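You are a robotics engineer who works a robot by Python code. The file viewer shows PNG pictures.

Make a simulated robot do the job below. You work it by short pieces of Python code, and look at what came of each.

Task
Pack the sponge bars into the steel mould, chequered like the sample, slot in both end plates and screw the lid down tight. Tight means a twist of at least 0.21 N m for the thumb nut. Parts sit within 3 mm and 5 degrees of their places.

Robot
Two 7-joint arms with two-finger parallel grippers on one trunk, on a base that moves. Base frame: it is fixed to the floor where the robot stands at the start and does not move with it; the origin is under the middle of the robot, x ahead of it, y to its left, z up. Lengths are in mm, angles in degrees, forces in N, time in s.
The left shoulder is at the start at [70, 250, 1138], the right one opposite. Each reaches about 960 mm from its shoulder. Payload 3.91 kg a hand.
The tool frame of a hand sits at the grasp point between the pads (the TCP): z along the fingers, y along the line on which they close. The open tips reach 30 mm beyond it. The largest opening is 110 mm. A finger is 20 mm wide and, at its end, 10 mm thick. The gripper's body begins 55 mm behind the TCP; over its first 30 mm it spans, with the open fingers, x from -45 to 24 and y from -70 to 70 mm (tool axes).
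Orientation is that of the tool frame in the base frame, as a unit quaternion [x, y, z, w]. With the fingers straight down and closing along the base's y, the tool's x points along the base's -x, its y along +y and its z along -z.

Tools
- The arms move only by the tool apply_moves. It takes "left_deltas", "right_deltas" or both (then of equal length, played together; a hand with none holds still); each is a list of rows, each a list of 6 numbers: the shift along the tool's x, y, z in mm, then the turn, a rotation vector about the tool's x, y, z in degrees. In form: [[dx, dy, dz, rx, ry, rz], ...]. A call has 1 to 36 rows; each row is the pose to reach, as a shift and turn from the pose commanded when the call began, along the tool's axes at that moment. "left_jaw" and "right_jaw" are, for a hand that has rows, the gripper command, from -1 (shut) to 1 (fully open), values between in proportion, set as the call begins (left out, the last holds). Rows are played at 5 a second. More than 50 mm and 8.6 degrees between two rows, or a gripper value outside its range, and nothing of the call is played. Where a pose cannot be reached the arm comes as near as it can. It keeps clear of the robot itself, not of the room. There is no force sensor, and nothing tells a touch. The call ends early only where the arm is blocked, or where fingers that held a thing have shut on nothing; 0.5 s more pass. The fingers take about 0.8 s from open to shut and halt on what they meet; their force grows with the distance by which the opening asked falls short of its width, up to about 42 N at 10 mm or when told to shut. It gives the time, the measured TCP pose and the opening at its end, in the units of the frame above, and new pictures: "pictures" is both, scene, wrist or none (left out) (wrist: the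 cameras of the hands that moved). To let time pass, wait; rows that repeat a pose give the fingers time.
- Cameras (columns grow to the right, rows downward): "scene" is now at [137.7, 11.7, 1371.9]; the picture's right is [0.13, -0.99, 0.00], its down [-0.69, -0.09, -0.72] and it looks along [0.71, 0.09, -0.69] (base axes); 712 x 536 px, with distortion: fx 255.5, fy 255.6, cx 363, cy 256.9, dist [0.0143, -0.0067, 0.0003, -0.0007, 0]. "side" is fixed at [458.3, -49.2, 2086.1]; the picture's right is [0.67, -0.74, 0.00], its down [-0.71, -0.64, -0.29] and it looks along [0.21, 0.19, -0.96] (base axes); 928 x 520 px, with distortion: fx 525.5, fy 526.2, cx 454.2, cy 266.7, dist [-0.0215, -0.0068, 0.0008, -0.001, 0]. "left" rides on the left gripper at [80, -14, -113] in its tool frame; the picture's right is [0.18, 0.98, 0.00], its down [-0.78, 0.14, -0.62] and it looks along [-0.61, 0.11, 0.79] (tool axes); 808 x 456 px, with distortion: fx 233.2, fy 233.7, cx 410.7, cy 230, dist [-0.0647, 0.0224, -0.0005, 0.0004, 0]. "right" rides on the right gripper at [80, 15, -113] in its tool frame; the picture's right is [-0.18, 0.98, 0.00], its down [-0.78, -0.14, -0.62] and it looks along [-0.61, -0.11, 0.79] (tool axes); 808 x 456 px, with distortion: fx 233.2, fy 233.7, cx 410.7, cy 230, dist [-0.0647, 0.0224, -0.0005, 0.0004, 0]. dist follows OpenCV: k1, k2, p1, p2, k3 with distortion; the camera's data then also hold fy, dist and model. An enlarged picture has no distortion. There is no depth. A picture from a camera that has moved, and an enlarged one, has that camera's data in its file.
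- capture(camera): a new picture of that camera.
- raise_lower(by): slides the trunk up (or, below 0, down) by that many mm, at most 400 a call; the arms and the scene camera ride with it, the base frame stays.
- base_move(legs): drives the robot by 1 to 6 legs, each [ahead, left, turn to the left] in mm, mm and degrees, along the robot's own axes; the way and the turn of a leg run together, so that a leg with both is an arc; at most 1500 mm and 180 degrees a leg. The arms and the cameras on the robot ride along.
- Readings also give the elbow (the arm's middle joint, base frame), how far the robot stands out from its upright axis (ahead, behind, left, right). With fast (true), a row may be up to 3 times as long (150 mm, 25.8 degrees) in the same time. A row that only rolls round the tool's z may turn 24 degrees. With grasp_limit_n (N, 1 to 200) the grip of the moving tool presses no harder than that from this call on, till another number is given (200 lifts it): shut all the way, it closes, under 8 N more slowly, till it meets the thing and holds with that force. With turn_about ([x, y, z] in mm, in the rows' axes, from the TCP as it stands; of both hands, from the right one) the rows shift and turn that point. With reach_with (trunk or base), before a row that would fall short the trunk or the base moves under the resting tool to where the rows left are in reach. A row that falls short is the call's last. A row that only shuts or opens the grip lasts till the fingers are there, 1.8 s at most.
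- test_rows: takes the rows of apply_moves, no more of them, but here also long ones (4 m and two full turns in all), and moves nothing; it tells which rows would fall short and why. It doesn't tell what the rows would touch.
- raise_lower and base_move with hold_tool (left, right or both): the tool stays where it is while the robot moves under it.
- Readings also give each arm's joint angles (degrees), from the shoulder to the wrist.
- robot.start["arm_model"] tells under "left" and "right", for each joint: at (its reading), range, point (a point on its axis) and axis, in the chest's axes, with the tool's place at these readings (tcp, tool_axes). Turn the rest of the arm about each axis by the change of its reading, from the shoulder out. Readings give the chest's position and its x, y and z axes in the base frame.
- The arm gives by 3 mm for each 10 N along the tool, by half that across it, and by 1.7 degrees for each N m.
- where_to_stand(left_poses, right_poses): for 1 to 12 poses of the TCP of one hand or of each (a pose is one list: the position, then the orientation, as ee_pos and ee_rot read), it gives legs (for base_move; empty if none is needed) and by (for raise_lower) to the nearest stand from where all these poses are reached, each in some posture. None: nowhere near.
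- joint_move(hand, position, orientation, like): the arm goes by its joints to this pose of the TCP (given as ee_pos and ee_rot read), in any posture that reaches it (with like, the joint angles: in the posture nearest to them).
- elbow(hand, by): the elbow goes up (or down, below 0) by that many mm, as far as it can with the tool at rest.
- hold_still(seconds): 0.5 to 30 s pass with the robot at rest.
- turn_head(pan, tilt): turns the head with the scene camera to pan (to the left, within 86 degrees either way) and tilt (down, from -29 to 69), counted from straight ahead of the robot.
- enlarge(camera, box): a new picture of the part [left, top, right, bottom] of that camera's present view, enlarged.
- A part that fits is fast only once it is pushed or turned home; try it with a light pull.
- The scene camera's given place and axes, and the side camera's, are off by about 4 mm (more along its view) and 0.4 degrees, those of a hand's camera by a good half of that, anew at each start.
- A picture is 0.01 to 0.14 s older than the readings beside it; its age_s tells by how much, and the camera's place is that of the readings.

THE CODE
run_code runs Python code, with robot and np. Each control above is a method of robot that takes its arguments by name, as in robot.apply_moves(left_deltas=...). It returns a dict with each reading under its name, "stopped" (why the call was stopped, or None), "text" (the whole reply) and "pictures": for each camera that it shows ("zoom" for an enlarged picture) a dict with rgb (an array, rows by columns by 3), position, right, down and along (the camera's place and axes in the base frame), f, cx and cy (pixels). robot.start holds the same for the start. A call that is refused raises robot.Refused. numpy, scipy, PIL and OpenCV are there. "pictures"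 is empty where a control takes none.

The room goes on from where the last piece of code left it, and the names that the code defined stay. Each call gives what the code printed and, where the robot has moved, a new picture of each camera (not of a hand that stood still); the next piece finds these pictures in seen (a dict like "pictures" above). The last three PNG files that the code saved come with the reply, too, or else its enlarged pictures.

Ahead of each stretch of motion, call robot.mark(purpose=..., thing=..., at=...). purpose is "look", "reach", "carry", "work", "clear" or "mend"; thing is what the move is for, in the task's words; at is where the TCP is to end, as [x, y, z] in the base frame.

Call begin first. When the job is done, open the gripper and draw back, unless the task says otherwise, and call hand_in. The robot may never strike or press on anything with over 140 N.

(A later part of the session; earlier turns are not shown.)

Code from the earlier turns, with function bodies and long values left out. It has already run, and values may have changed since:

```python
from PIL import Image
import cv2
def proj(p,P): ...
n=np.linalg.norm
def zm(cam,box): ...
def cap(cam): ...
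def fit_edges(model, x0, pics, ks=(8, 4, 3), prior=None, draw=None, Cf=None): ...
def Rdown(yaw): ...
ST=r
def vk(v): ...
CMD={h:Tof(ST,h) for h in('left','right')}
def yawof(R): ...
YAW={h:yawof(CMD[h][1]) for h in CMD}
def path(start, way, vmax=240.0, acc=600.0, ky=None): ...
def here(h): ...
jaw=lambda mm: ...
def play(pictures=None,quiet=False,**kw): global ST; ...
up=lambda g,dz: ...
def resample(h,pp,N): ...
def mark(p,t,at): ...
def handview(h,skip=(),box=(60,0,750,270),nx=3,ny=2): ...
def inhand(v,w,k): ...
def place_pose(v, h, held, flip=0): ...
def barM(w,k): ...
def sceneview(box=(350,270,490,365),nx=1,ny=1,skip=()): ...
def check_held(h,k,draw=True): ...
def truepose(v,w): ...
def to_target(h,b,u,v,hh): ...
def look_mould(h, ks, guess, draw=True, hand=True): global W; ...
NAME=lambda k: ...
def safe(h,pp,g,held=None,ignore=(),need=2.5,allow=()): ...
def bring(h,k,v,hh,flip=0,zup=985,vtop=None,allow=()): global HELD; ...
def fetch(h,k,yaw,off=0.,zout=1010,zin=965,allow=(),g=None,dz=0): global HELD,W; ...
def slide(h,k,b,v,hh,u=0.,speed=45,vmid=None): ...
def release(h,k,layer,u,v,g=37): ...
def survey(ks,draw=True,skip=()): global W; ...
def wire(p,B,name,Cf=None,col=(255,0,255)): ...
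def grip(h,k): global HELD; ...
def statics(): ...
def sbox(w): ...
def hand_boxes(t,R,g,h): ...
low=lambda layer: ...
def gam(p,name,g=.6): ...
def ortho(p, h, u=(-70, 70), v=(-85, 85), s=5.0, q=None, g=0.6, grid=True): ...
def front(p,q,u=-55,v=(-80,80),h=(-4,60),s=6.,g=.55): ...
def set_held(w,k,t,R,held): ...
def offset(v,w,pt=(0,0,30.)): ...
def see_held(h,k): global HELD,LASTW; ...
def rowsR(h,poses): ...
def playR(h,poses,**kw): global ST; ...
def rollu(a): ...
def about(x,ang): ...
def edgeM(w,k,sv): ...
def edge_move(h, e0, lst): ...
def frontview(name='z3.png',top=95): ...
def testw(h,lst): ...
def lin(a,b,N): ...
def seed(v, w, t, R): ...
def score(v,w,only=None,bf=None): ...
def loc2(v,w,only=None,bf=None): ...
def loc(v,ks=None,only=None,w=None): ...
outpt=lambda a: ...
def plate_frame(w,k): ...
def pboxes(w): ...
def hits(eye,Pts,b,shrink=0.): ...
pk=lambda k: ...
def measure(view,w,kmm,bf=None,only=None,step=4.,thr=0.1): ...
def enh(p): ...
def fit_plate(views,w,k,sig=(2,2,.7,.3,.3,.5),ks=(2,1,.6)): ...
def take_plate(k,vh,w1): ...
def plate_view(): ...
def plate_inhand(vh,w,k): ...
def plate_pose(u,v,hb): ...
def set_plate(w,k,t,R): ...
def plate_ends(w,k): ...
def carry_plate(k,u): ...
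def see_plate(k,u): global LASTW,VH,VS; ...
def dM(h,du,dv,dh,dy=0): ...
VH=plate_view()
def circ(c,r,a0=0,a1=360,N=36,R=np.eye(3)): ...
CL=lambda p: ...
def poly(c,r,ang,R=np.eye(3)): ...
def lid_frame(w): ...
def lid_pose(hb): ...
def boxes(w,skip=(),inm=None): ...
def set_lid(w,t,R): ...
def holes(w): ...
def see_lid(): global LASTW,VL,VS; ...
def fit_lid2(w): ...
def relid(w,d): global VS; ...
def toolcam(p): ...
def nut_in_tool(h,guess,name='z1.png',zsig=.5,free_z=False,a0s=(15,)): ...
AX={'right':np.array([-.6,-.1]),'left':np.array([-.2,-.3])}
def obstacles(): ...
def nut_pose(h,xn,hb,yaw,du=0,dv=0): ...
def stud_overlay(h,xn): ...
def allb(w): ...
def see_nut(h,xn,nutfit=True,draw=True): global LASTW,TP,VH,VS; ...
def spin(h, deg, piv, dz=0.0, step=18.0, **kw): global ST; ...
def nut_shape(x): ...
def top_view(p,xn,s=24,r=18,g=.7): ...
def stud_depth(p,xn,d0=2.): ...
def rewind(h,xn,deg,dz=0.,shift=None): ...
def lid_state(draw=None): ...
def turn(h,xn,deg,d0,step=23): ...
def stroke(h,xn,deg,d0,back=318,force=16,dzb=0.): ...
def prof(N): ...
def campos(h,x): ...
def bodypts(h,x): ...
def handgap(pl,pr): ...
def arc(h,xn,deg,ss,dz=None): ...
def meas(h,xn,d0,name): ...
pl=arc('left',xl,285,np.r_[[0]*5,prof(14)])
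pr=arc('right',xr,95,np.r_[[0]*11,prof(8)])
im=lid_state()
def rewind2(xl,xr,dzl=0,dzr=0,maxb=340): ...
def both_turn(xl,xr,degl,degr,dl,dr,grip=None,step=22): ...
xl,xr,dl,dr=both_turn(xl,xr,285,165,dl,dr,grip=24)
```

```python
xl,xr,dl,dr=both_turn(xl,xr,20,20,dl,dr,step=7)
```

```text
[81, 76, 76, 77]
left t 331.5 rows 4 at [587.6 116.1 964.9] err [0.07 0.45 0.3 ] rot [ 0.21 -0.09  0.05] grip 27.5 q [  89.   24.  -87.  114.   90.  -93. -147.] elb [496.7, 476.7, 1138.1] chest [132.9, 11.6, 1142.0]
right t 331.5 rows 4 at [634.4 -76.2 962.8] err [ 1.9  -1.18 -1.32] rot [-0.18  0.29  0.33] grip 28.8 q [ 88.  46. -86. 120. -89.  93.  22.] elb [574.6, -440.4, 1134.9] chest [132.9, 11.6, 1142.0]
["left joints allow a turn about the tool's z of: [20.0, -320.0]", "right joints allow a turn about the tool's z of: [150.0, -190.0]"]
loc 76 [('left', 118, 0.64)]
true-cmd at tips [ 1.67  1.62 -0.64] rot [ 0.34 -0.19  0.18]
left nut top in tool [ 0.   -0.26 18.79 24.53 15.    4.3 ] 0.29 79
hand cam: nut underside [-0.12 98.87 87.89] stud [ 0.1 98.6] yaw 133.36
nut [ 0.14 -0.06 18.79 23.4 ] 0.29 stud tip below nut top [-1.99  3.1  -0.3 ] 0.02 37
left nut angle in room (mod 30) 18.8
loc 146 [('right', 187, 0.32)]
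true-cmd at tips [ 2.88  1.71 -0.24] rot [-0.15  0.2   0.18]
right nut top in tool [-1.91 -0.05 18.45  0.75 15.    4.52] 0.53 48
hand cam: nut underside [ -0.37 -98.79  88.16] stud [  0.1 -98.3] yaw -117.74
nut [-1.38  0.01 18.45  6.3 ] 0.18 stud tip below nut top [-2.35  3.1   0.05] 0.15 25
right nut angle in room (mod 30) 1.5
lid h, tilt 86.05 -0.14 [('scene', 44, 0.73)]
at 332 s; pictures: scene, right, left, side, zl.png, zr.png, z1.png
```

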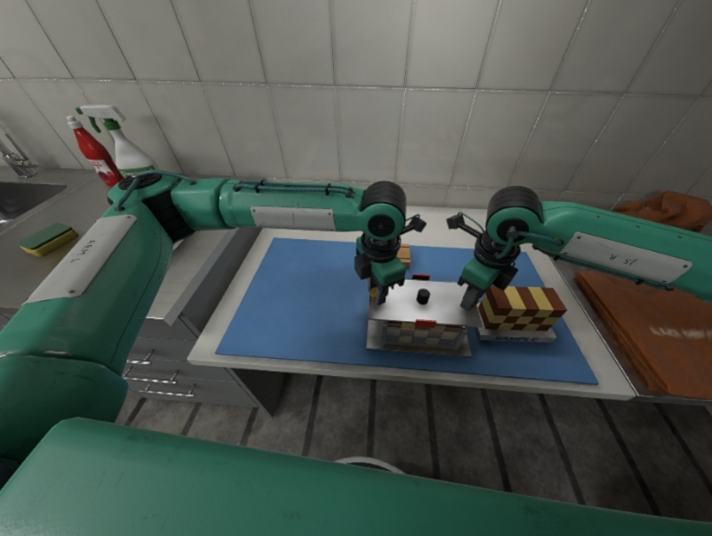

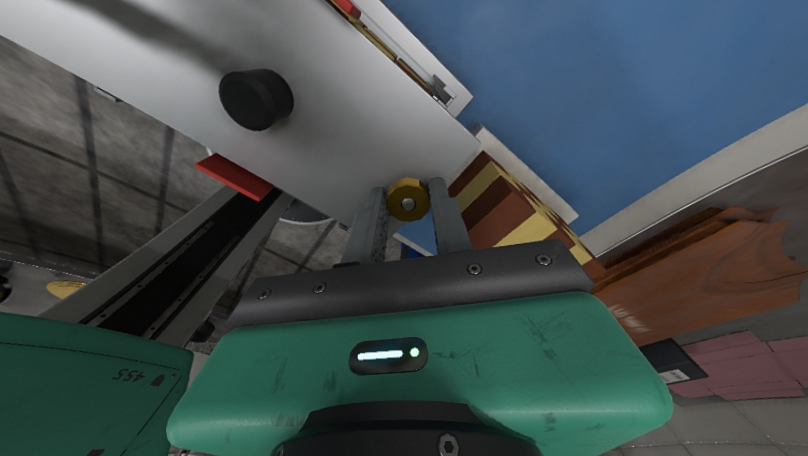

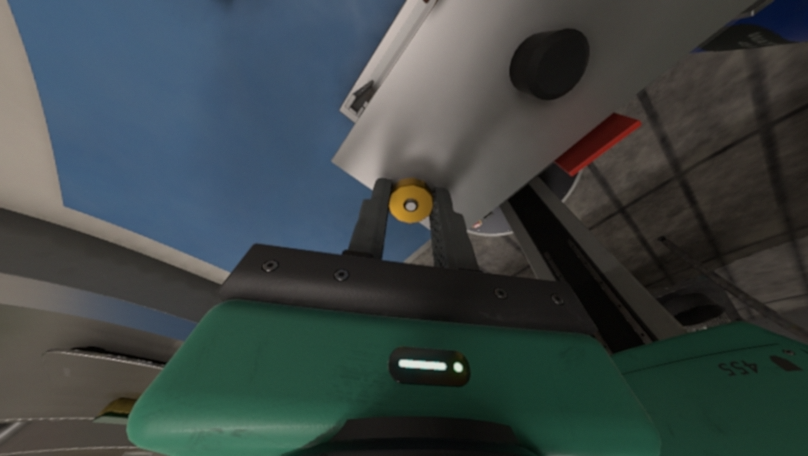

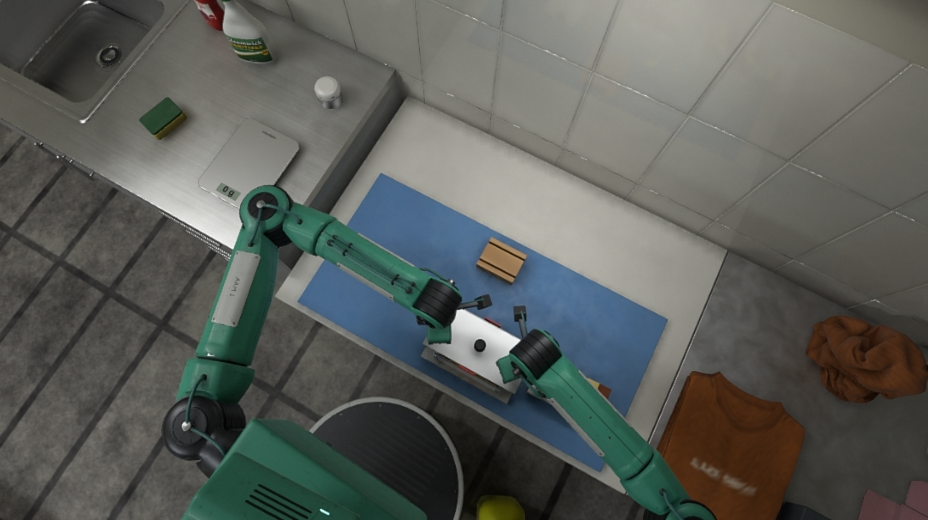

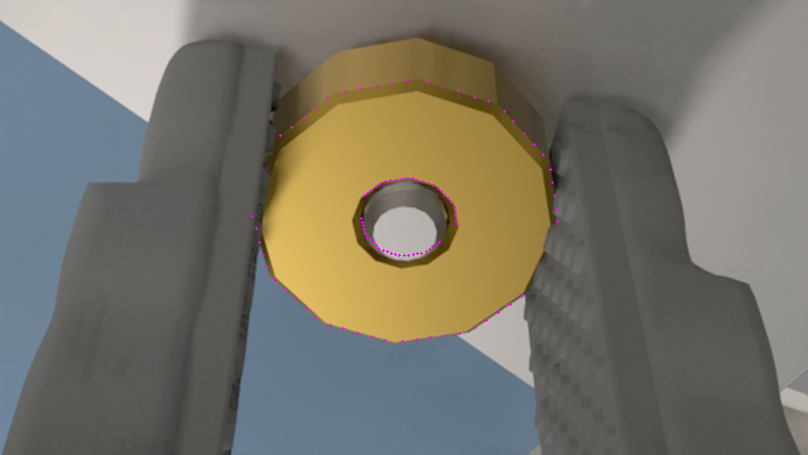

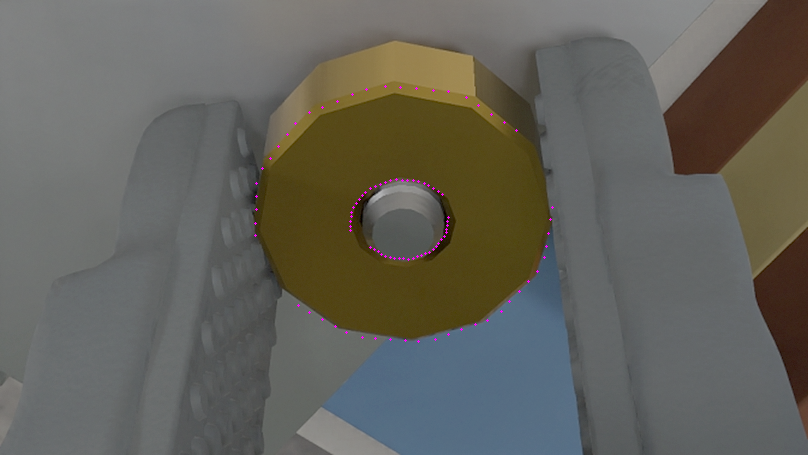

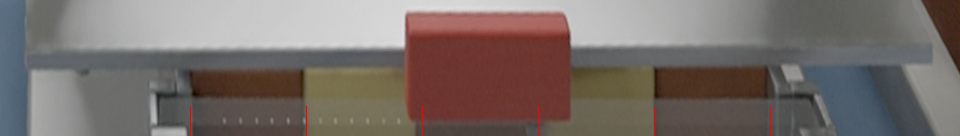

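```python
def nut_fit(h,guess,name):
    full=cap(h);uv=proj(toolcam(full),[guess[:3]])[0];pz=zm(h,[uv[0]-60,uv[1]-34,uv[0]+60,uv[1]+34]);q=toolcam(pz)
    def shape(x): return poly(x[:3]+[0,0,.8],x[4],x[3])[3:8]+poly(x[:3]+[0,0,.8],x[5],x[3])[3:8]+[poly(x[:3],x[5]+.8,x[3])[i] for i in(9,10,11,0,1)]+[poly(x[:3]+[0,0,.8],x[4],x[3])[i] for i in(9,10,11,0,1)]+[poly(x[:3],x[4]-.8,x[3])[i] for i in(9,10,11,0,1)]
    best=None
    for a0 in range(0,30,4):
        for dx in(-1,0,1):
            x0=np.r_[guess[0]+dx,guess[1],guess[2],a0,15,4.35]
            x,e,m=fit_edges(lambda x,eye:shape,x0,[pz],ks=(4,3,2),Cf=toolcam,prior=lambda x:(x-x0)/np.array([5,5,3,30,.01,.1]))
            if best is None or m/(e+.3)>best[2]/(best[1]+.3): best=(x,e,m)
    x,e,m=best;im=(255*(pz['rgb']/255.)**.6).astype(np.uint8).copy()
    for uv in proj(q,np.vstack(shape(x))): cv2.circle(im,(int(round(uv[0])),int(round(uv[1]))),1,(255,0,255),-1)
    Image.fromarray(im).save(name);print(h,'nut in tool',x,round(e,2),m,'room angle by cmd',round((YAW[h]-x[3])%30,1));return x
import time;t0=time.time()
xr=nut_fit('right',np.r_[-1.5,0,18.5],'zr.png');xl=nut_fit('left',xl,'zl.png');print(time.time()-t0)
a=here('left');b_=a+[0,0,0,140];pl=[a+(b_-a)*s for s in np.r_[0,0,prof(8)]]
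print(handgap(pl,[here('right')]*len(pl)))
mark("reach","thumb nut",b_);play(left=pl,left_jaw=jaw(40))
xl=nut_in_tool('left',np.r_[AX['left'],18.5],'zl.png',free_z=True,a0s=(0,5,10,15,20,25));xl=nut_fit('left',xl,'zl.png')
```

```text
right nut in tool [-1.91 -0.02 18.94 37.4  15.    4.38] 0.19 101 room angle by cmd 24.7
left nut in tool [-0.01 -0.26 18.89 24.45 15.    4.3 ] 0.25 105 room angle by cmd 18.7
32.901925802230835
[77, 77, 68, 63, 73, 55, 59, 77, 80, 89]
left t 334.2 rows 10 at [588.7 116.2 964.8] err [1.17 0.55 0.2 ] rot [ 0.07  0.25 -0.02] grip 40.2 q [ 90.  24. -88. 113.  91. -92.  -7.] elb [497.2, 474.1, 1141.5] chest [133.1, 11.4, 1141.8]
left nut top in tool [ 1.03 -0.13 18.59 14.26 15.    4.38] 0.23 83
left nut in tool [ 0.94 -0.11 18.72 14.29 15.    4.4 ] 0.26 111 room angle by cmd 18.9
at 334 s; pictures: scene, left, side, zr.png, zl.png
```

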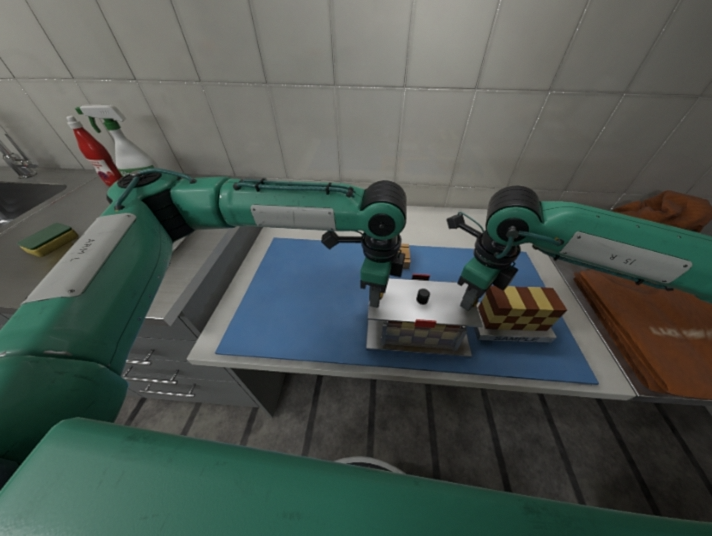

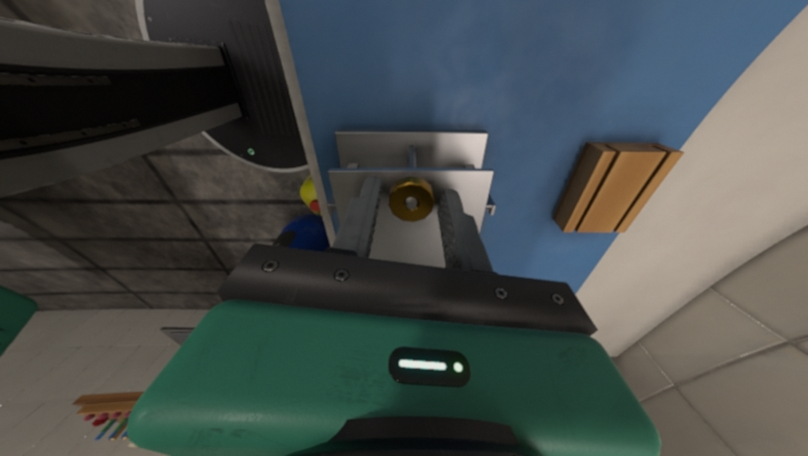

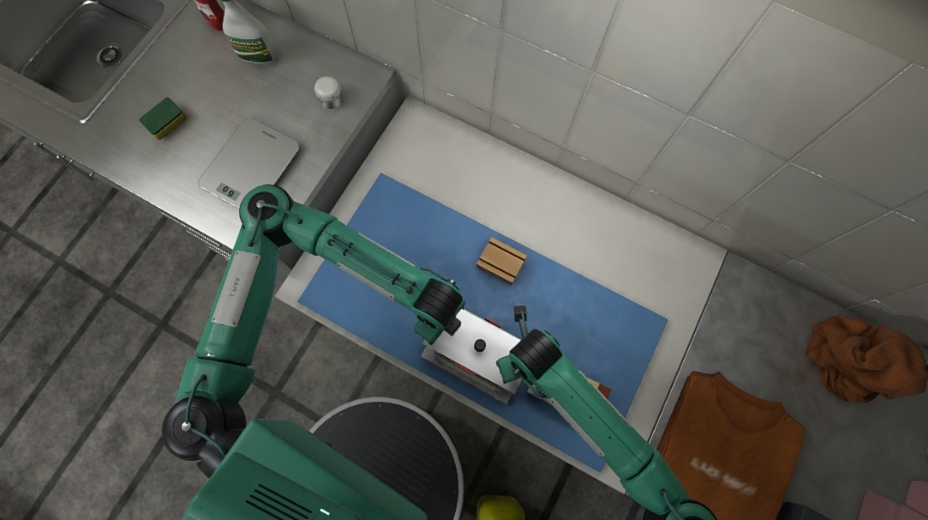

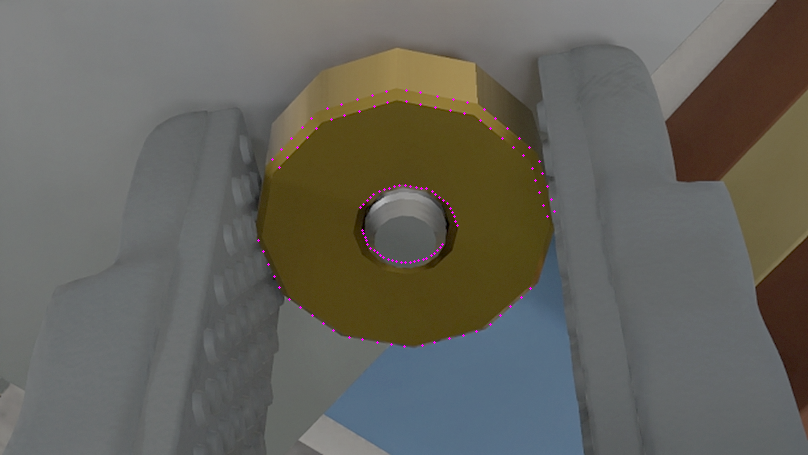

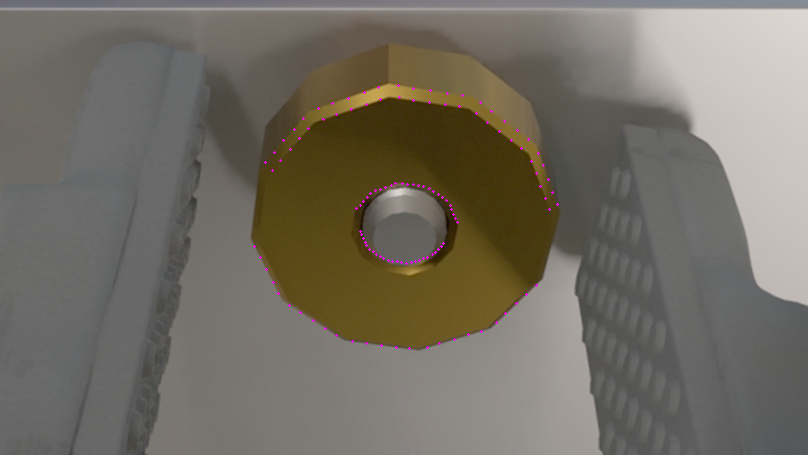

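```python
see_nut('left',xl,nutfit=False,draw=False);see_nut('right',xr,nutfit=False,draw=False)
def tighten(xl,xr,degl,degr,grip=None,step=6):
    N=int(np.ceil(max(degl,degr)/step))+1;ss=np.r_[[0]*(4 if grip else 0),prof(N)];P={}
    for h_,xn,deg in(('left',xl,degl),('right',xr,degr)):
        j7=ST[h_+'_joint angles'][6];assert deg<=(j7+169 if h_=='left' else 169-j7)
        P[h_]=arc(h_,xn,deg,ss,dz=0)
    assert min(handgap(P['left'],P['right']))>30
    mark("work","thumb nut",P['right' if degr>=degl else 'left'][-1])
    play(**P,**(dict(left_jaw=-1,right_jaw=-1,grasp_limit_n=grip) if grip else {}))
    out=[]
    for h_,xn,nm in(('left',xl,'zl.png'),('right',xr,'zr.png')):
        xn=nut_fit(h_,xn,nm);xn[3]%=30;see_nut(h_,xn,nutfit=False,draw=False);stud_depth(VH['pics'][3],xn,-2.2);out.append(xn)
    return out
xl,xr=tighten(xl,xr,22,22,grip=200)
```

```text
loc 43 [('left', 64, 0.63)]
true-cmd at tips [ 2.48  0.53 -0.73] rot [-0.07  0.21  0.12]
hand cam: nut underside [ 0.2  98.41 87.87] stud [ 0.1 98.6] yaw -86.7
loc 143 [('right', 189, 0.37)]
true-cmd at tips [ 2.92  1.66 -0.25] rot [-0.1   0.32 -0.03]
hand cam: nut underside [ -0.35 -98.85  87.65] stud [  0.1 -98.3] yaw -117.94
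left t 336.7 rows 9 at [588.4 117.2 964.9] err [1.29 1.42 0.3 ] rot [0.19 0.13 1.26] grip 27.7 q [ 89.  24. -87. 114.  90. -93. -28.] elb [497.7, 474.7, 1139.8] chest [133.2, 11.4, 1141.7]
right t 336.7 rows 9 at [634.5 -76.4 962.9] err [ 1.59 -1.08 -1.22] rot [-0.01  0.36  1.13] grip 27.3 q [ 88.  46. -85. 121. -90.  94.  43.] elb [575.3, -445.9, 1133.2] chest [133.2, 11.4, 1141.7]
left nut in tool [-0.8  -0.28 19.32  2.76 15.    4.36] 0.28 104 room angle by cmd 8.4
loc 65 [('left', 91, 0.47)]
true-cmd at tips [ 3.15  1.88 -0.44] rot [0.1  0.12 1.54]
hand cam: nut underside [ 0.1  98.32 87.55] stud [ 0.1 98.6] yaw -107.28
nut [-0.59 -0.24 19.32  2.44] 0.2 stud tip below nut top [-2.03  3.1  -0.17] 0.19 30
right nut in tool [-1.73  0.03 18.81 20.18 15.    4.36] 0.12 99 room angle by cmd 19.9
loc 186 [('right', 300, 0.7)]
true-cmd at tips [ 3.06  1.58 -0.12] rot [0.01 0.02 1.17]
hand cam: nut underside [ -0.11 -98.75  87.91] stud [  0.1 -98.3] yaw -138.74
nut [-1.55 -0.04 18.81 20.51] 0.11 stud tip below nut top [-2.18  3.1  -0.02] 0.4 26
at 337 s; pictures: scene, right, left, side, zl.png, zr.png
```

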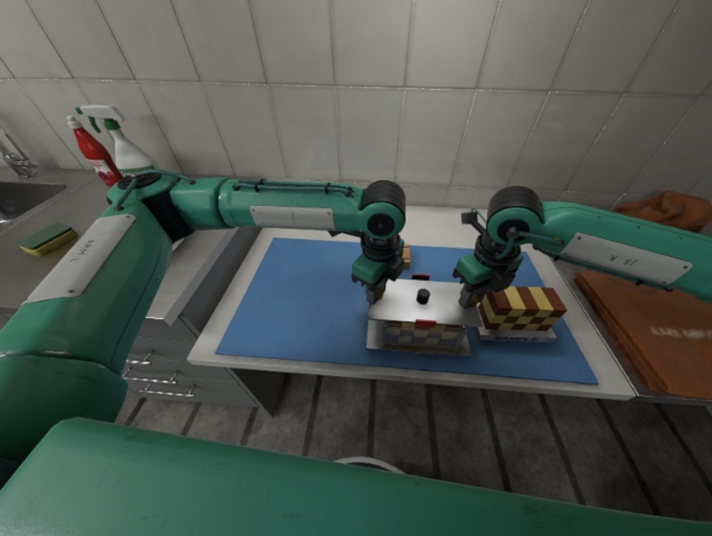

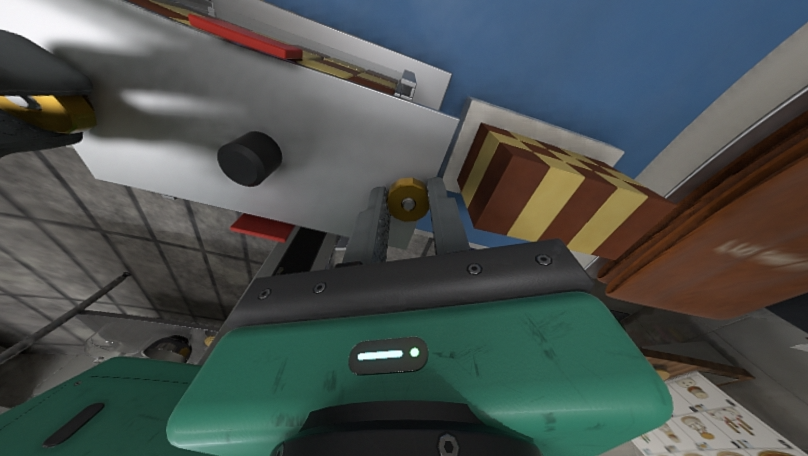

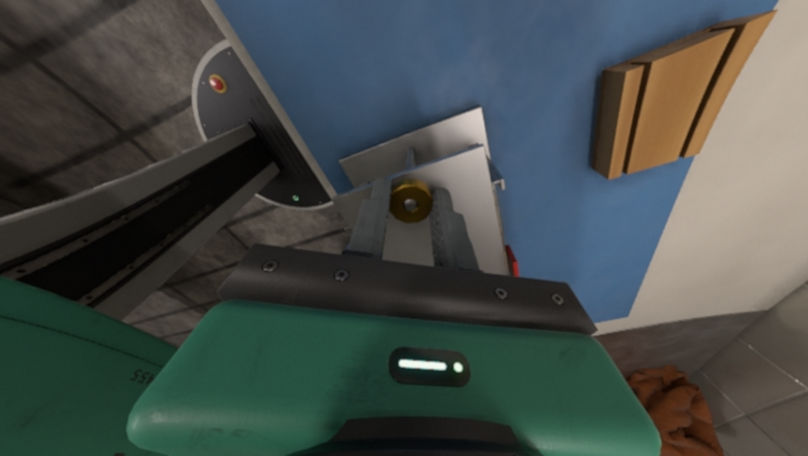

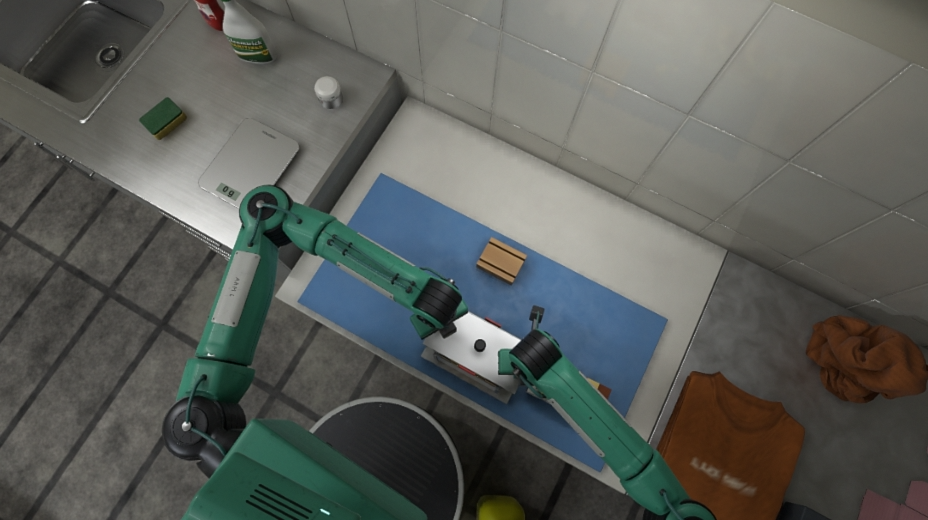

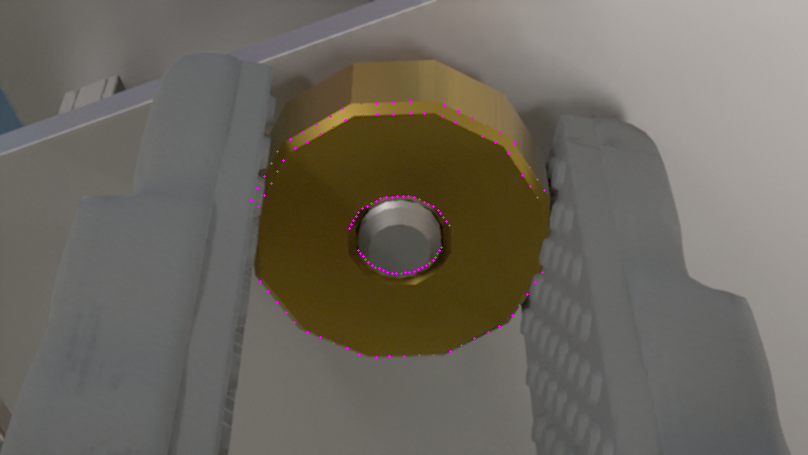

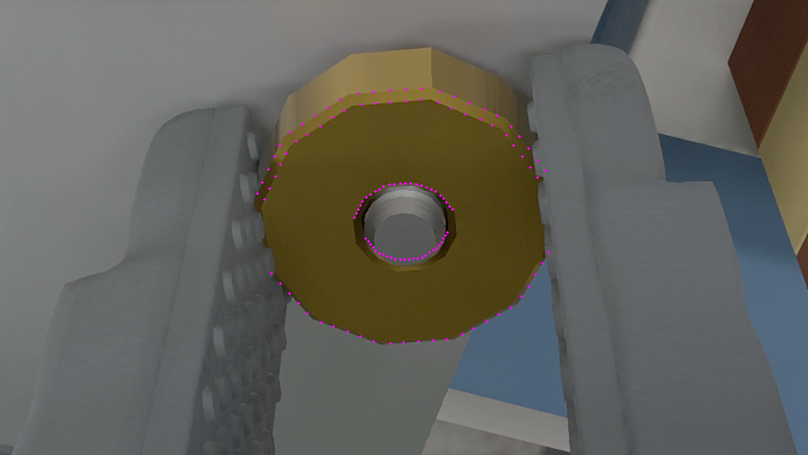

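```python
mark("clear","thumb nut",up(here('right'),130))
play(left=[here('left')],right=[here('right')],left_jaw=jaw(48),right_jaw=jaw(48))
for h_,xn,nm in(('left',xl,'zl.png'),('right',xr,'zr.png')):
    xn=nut_fit(h_,xn,nm);xn[3]%=30;see_nut(h_,xn,nutfit=False,draw=False);stud_depth(VH['pics'][3],xn,-2.2)
```

```text
left t 337.5 rows 1 at [587.8 116.  964.9] err [0.69 0.22 0.3 ] rot [ 0.19  0.13 -0.24] grip 47.5 q [ 89.  24. -87. 114.  90. -93. -29.] elb [499.4, 478.7, 1139.4] chest [133.9, 11.2, 1141.6]
right t 337.5 rows 1 at [636.6 -75.8 964.1] err [ 3.69 -0.48 -0.02] rot [-0.12  0.32  0.16] grip 48.5 q [ 88.  46. -85. 120. -89.  94.  44.] elb [576.7, -442.8, 1132.7] chest [133.9, 11.2, 1141.6]
left nut in tool [-0.32 -0.17 18.85  1.26 15.    4.4 ] 0.29 59 room angle by cmd 9.9
loc 59 [('left', 64, 0.48)]
true-cmd at tips [ 2.25  0.87 -0.13] rot [ 0.2   0.15 -0.05]
hand cam: nut underside [-0.68 97.92 88.34] stud [ 0.1 98.6] yaw -108.88
nut [-0.23 -0.46 18.85  3.3 ] 0.13 stud tip below nut top [-1.26  3.1   0.27] 0.22 13
right nut in tool [-2.56 -0.19 18.48  2.56 15.    4.34] 0.39 49 room angle by cmd 7.5
loc 188 [('right', 279, 0.53)]
true-cmd at tips [4.15 1.17 0.03] rot [0.04 0.12 0.05]
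hand cam: nut underside [ -0.01 -99.55  88.39] stud [  0.1 -98.3] yaw -139.86
nut [-1.93 -0.84 18.48 -3.57] 0.28 stud tip below nut top [-2.27  3.1  -0.2 ] 0.19 28
at 337 s; pictures: scene, right, left, side, zl.png, zr.png
```

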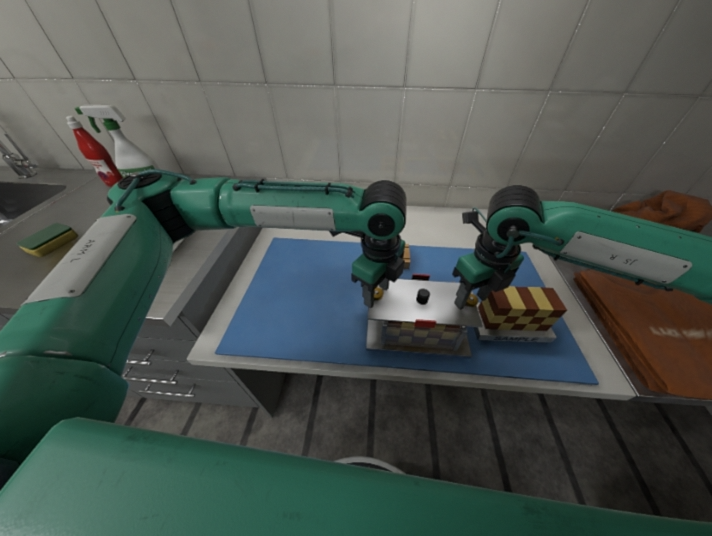

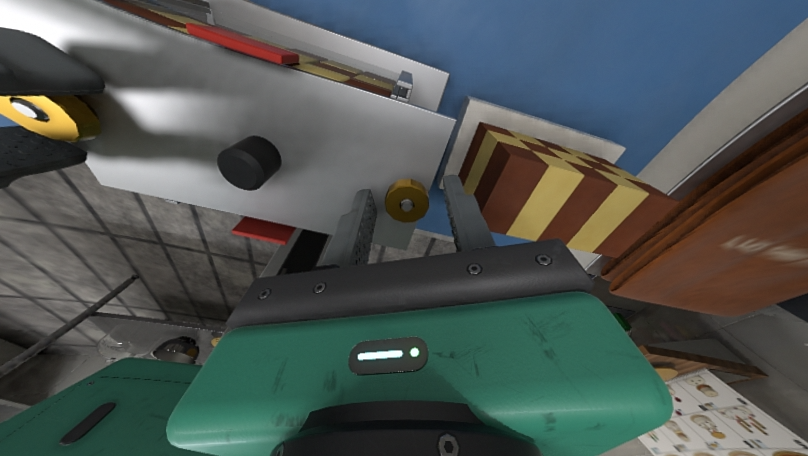

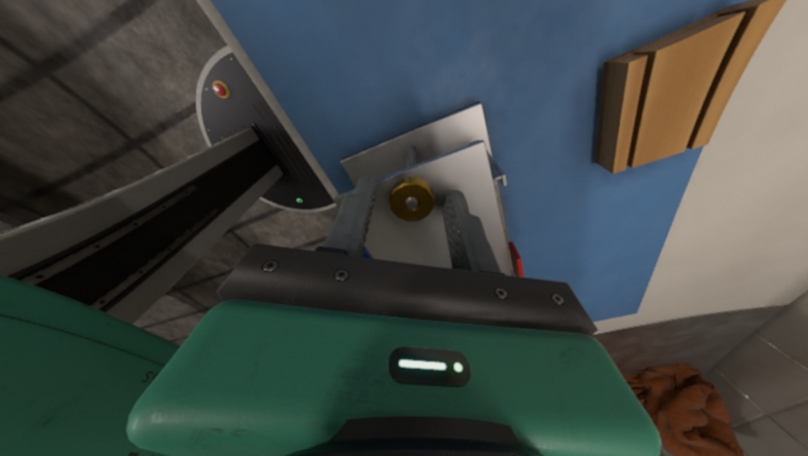

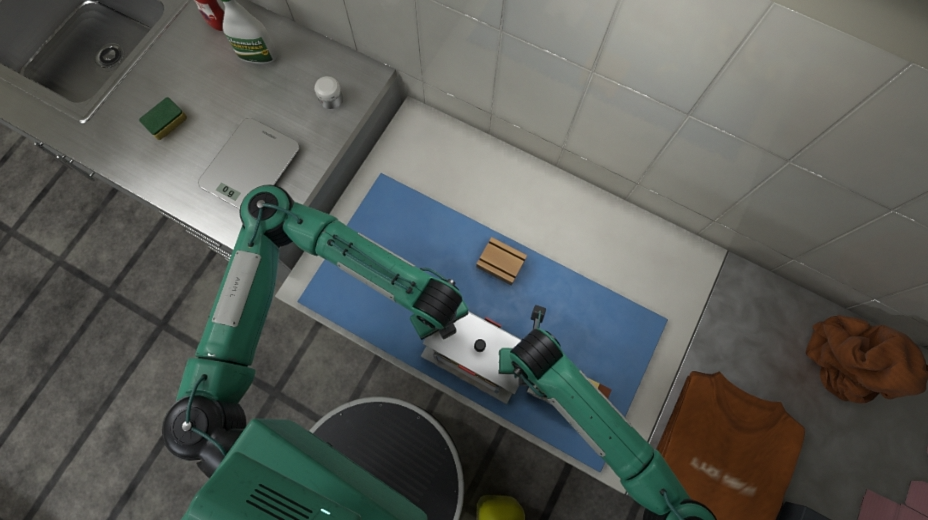

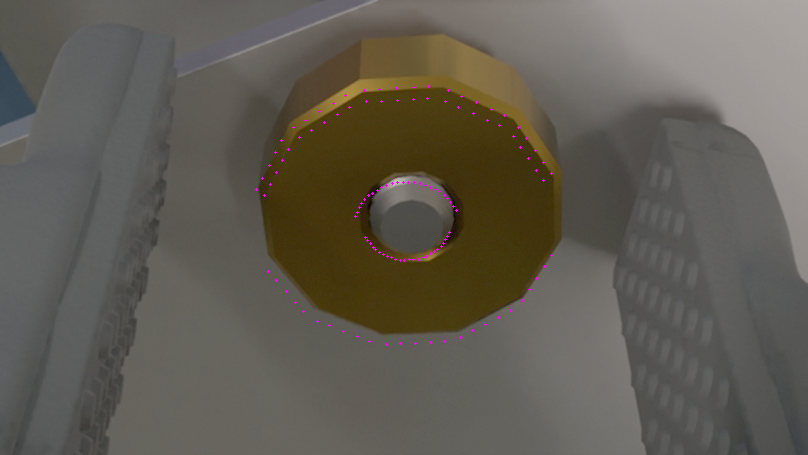

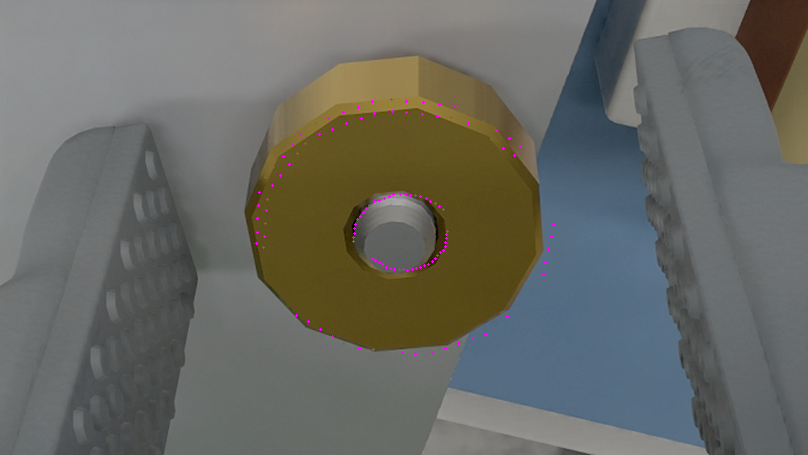

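```python
a_=nut_fit('left',np.r_[1.2,.2,19.],'zl.png');b_=nut_fit('right',np.r_[-2.3,-1.2,19.],'zr.png')
L,R_=here('left'),here('right')
pl=path(L,[(*(L[:3]+[0,0,80]),L[3],40,160),(*(L[:3]+[-90,130,130]),L[3],0,240)])
pr=path(R_,[(*(R_[:3]+[0,0,80]),R_[3],40,160),(*(R_[:3]+[-40,-160,130]),R_[3],0,240)])
N=max(len(pl),len(pr));pl=resample('left',pl,N);pr=resample('right',pr,N)
safe('left',pl,48,need=1.5);safe('right',pr,48,need=1.5)
assert abs(a_[3]%30-1.4)<2 and abs(b_[3]%30-19.1)<2
mark("clear","thumb nut",pr[-1]);play(left=pl,right=pr)
im=lid_state();(im if isinstance(im,Image.Image) else Image.fromarray(im)).save('z1.png')
p=zm('scene',[350,240,590,380]);gam(p,'z2.png')
p=zm('side',[395,280,635,430]);gam(p,'z3.png')
```

```text
left nut in tool [ 0.49  0.22 19.58 31.43 15.    4.35] 0.25 109 room angle by cmd 9.8
right nut in tool [-2.46 -1.1  19.12 19.19 15.    4.36] 0.18 102 room angle by cmd 20.9
rows 8 near {('fp', 'lid'): (7.9, 0), ('fm', 'lid'): (7.9, 0)}
rows 8 near {('fp', 'lid'): (7.3, 0), ('fm', 'lid'): (7.3, 0)}
left t 339.5 rows 8 at [ 499.6  245.3 1094.1] err [ 2.49 -0.48 -0.5 ] rot [ 0.19  0.13 -0.24] grip 47.5 q [  99.   46.  -75.  129.  109. -103.  -33.] elb [392.4, 591.4, 1197.1] chest [133.1, 10.9, 1142.4]
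right t 339.5 rows 8 at [ 594.7 -234.5 1094.8] err [1.79 0.82 0.68] rot [0.   0.   0.05] grip 48.5 q [ 99.  70. -74. 127. -72. 107.  30.] elb [453.9, -559.8, 1170.7] chest [133.1, 10.9, 1142.4]
lid h, tilt 86.29 -0.06 [('scene', 70, 0.62)]
at 339 s; pictures: scene, right, left, side, z1.png, z2.png, z3.png
```

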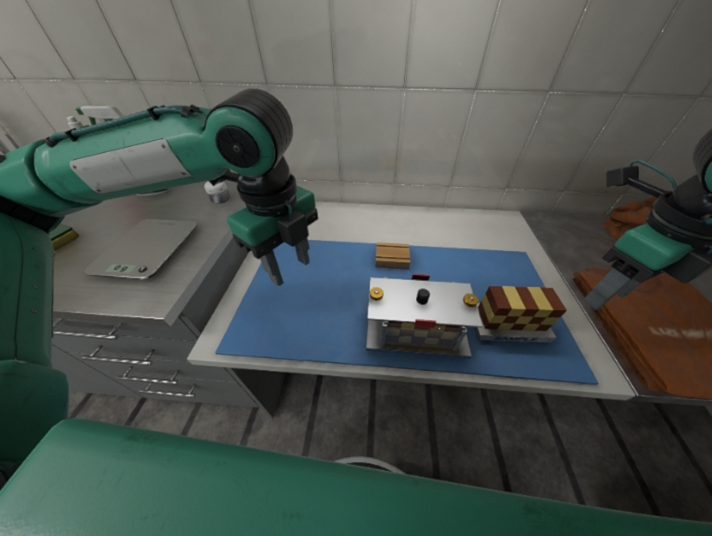

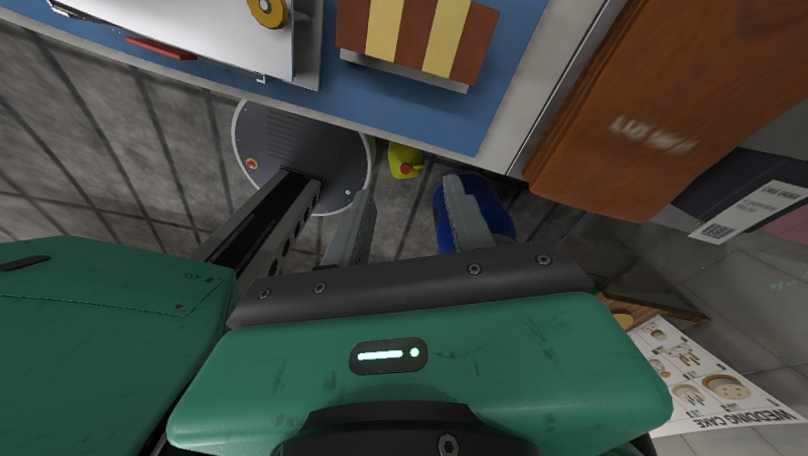

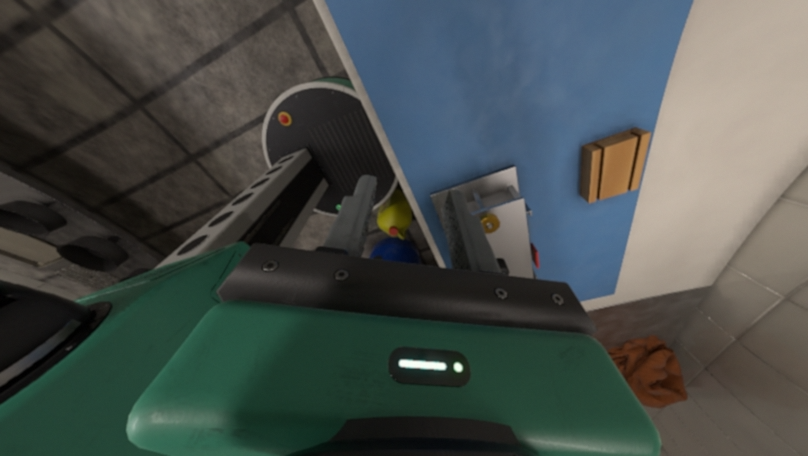

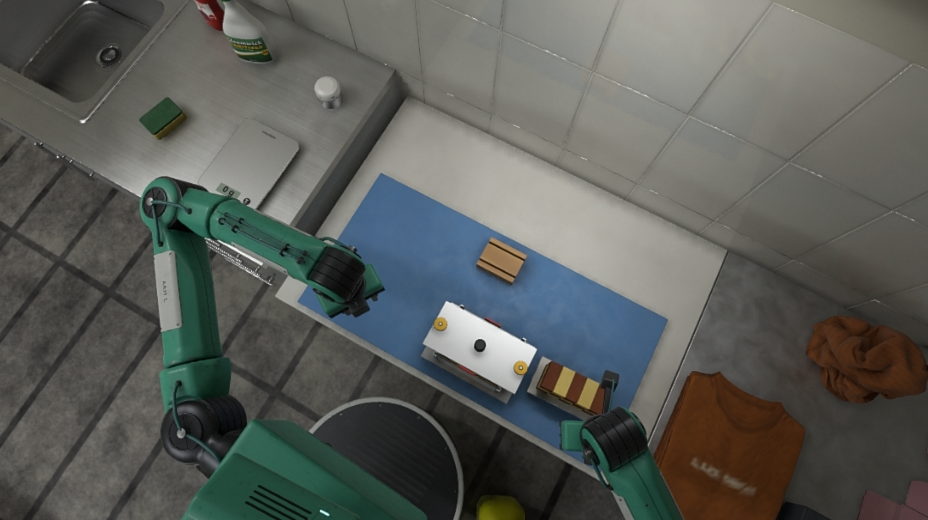

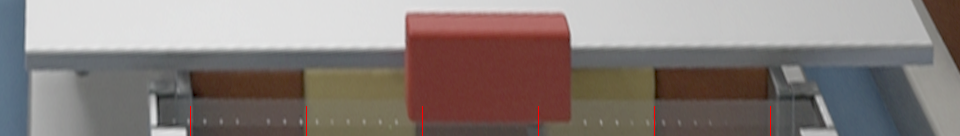

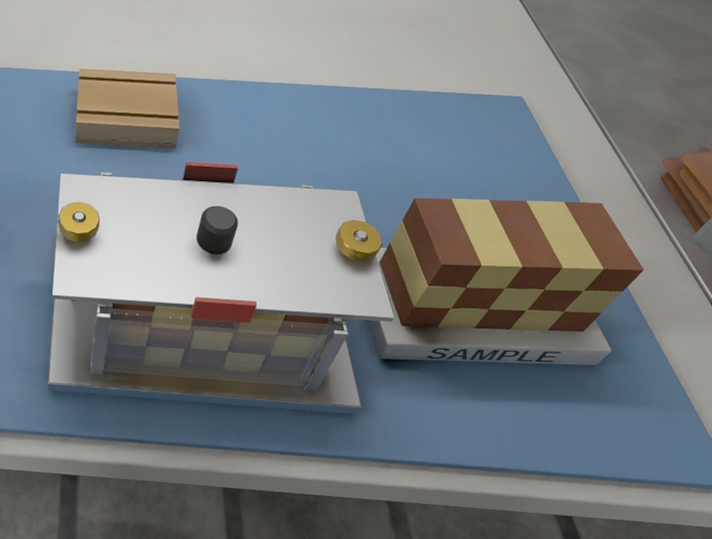

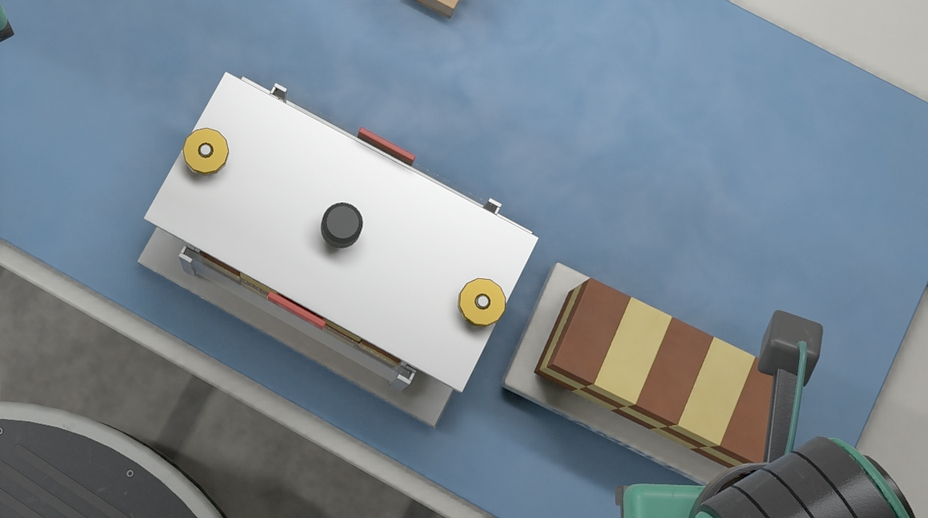

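```python
p=zm('scene',[360,268,484,361]);gam(p,'z1.png')
frontview('z2.png')
```

```text
at 339 s; pictures: z1.png, z2.png
```

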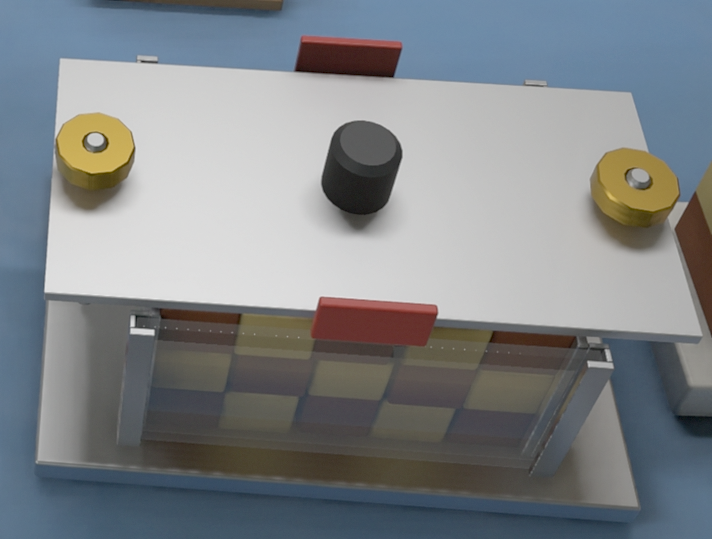

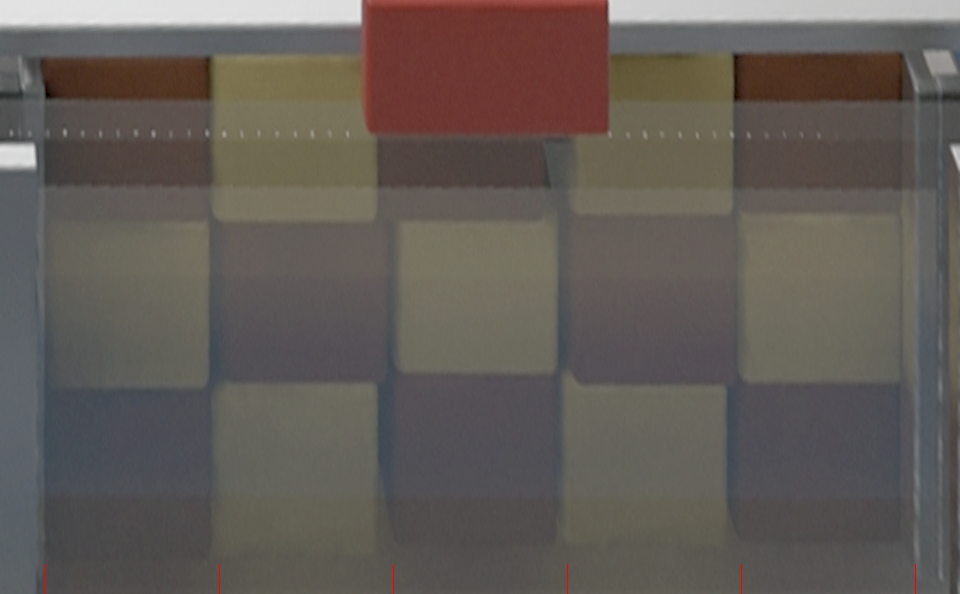

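Request:
hand_in()

```text
Handed in.
```

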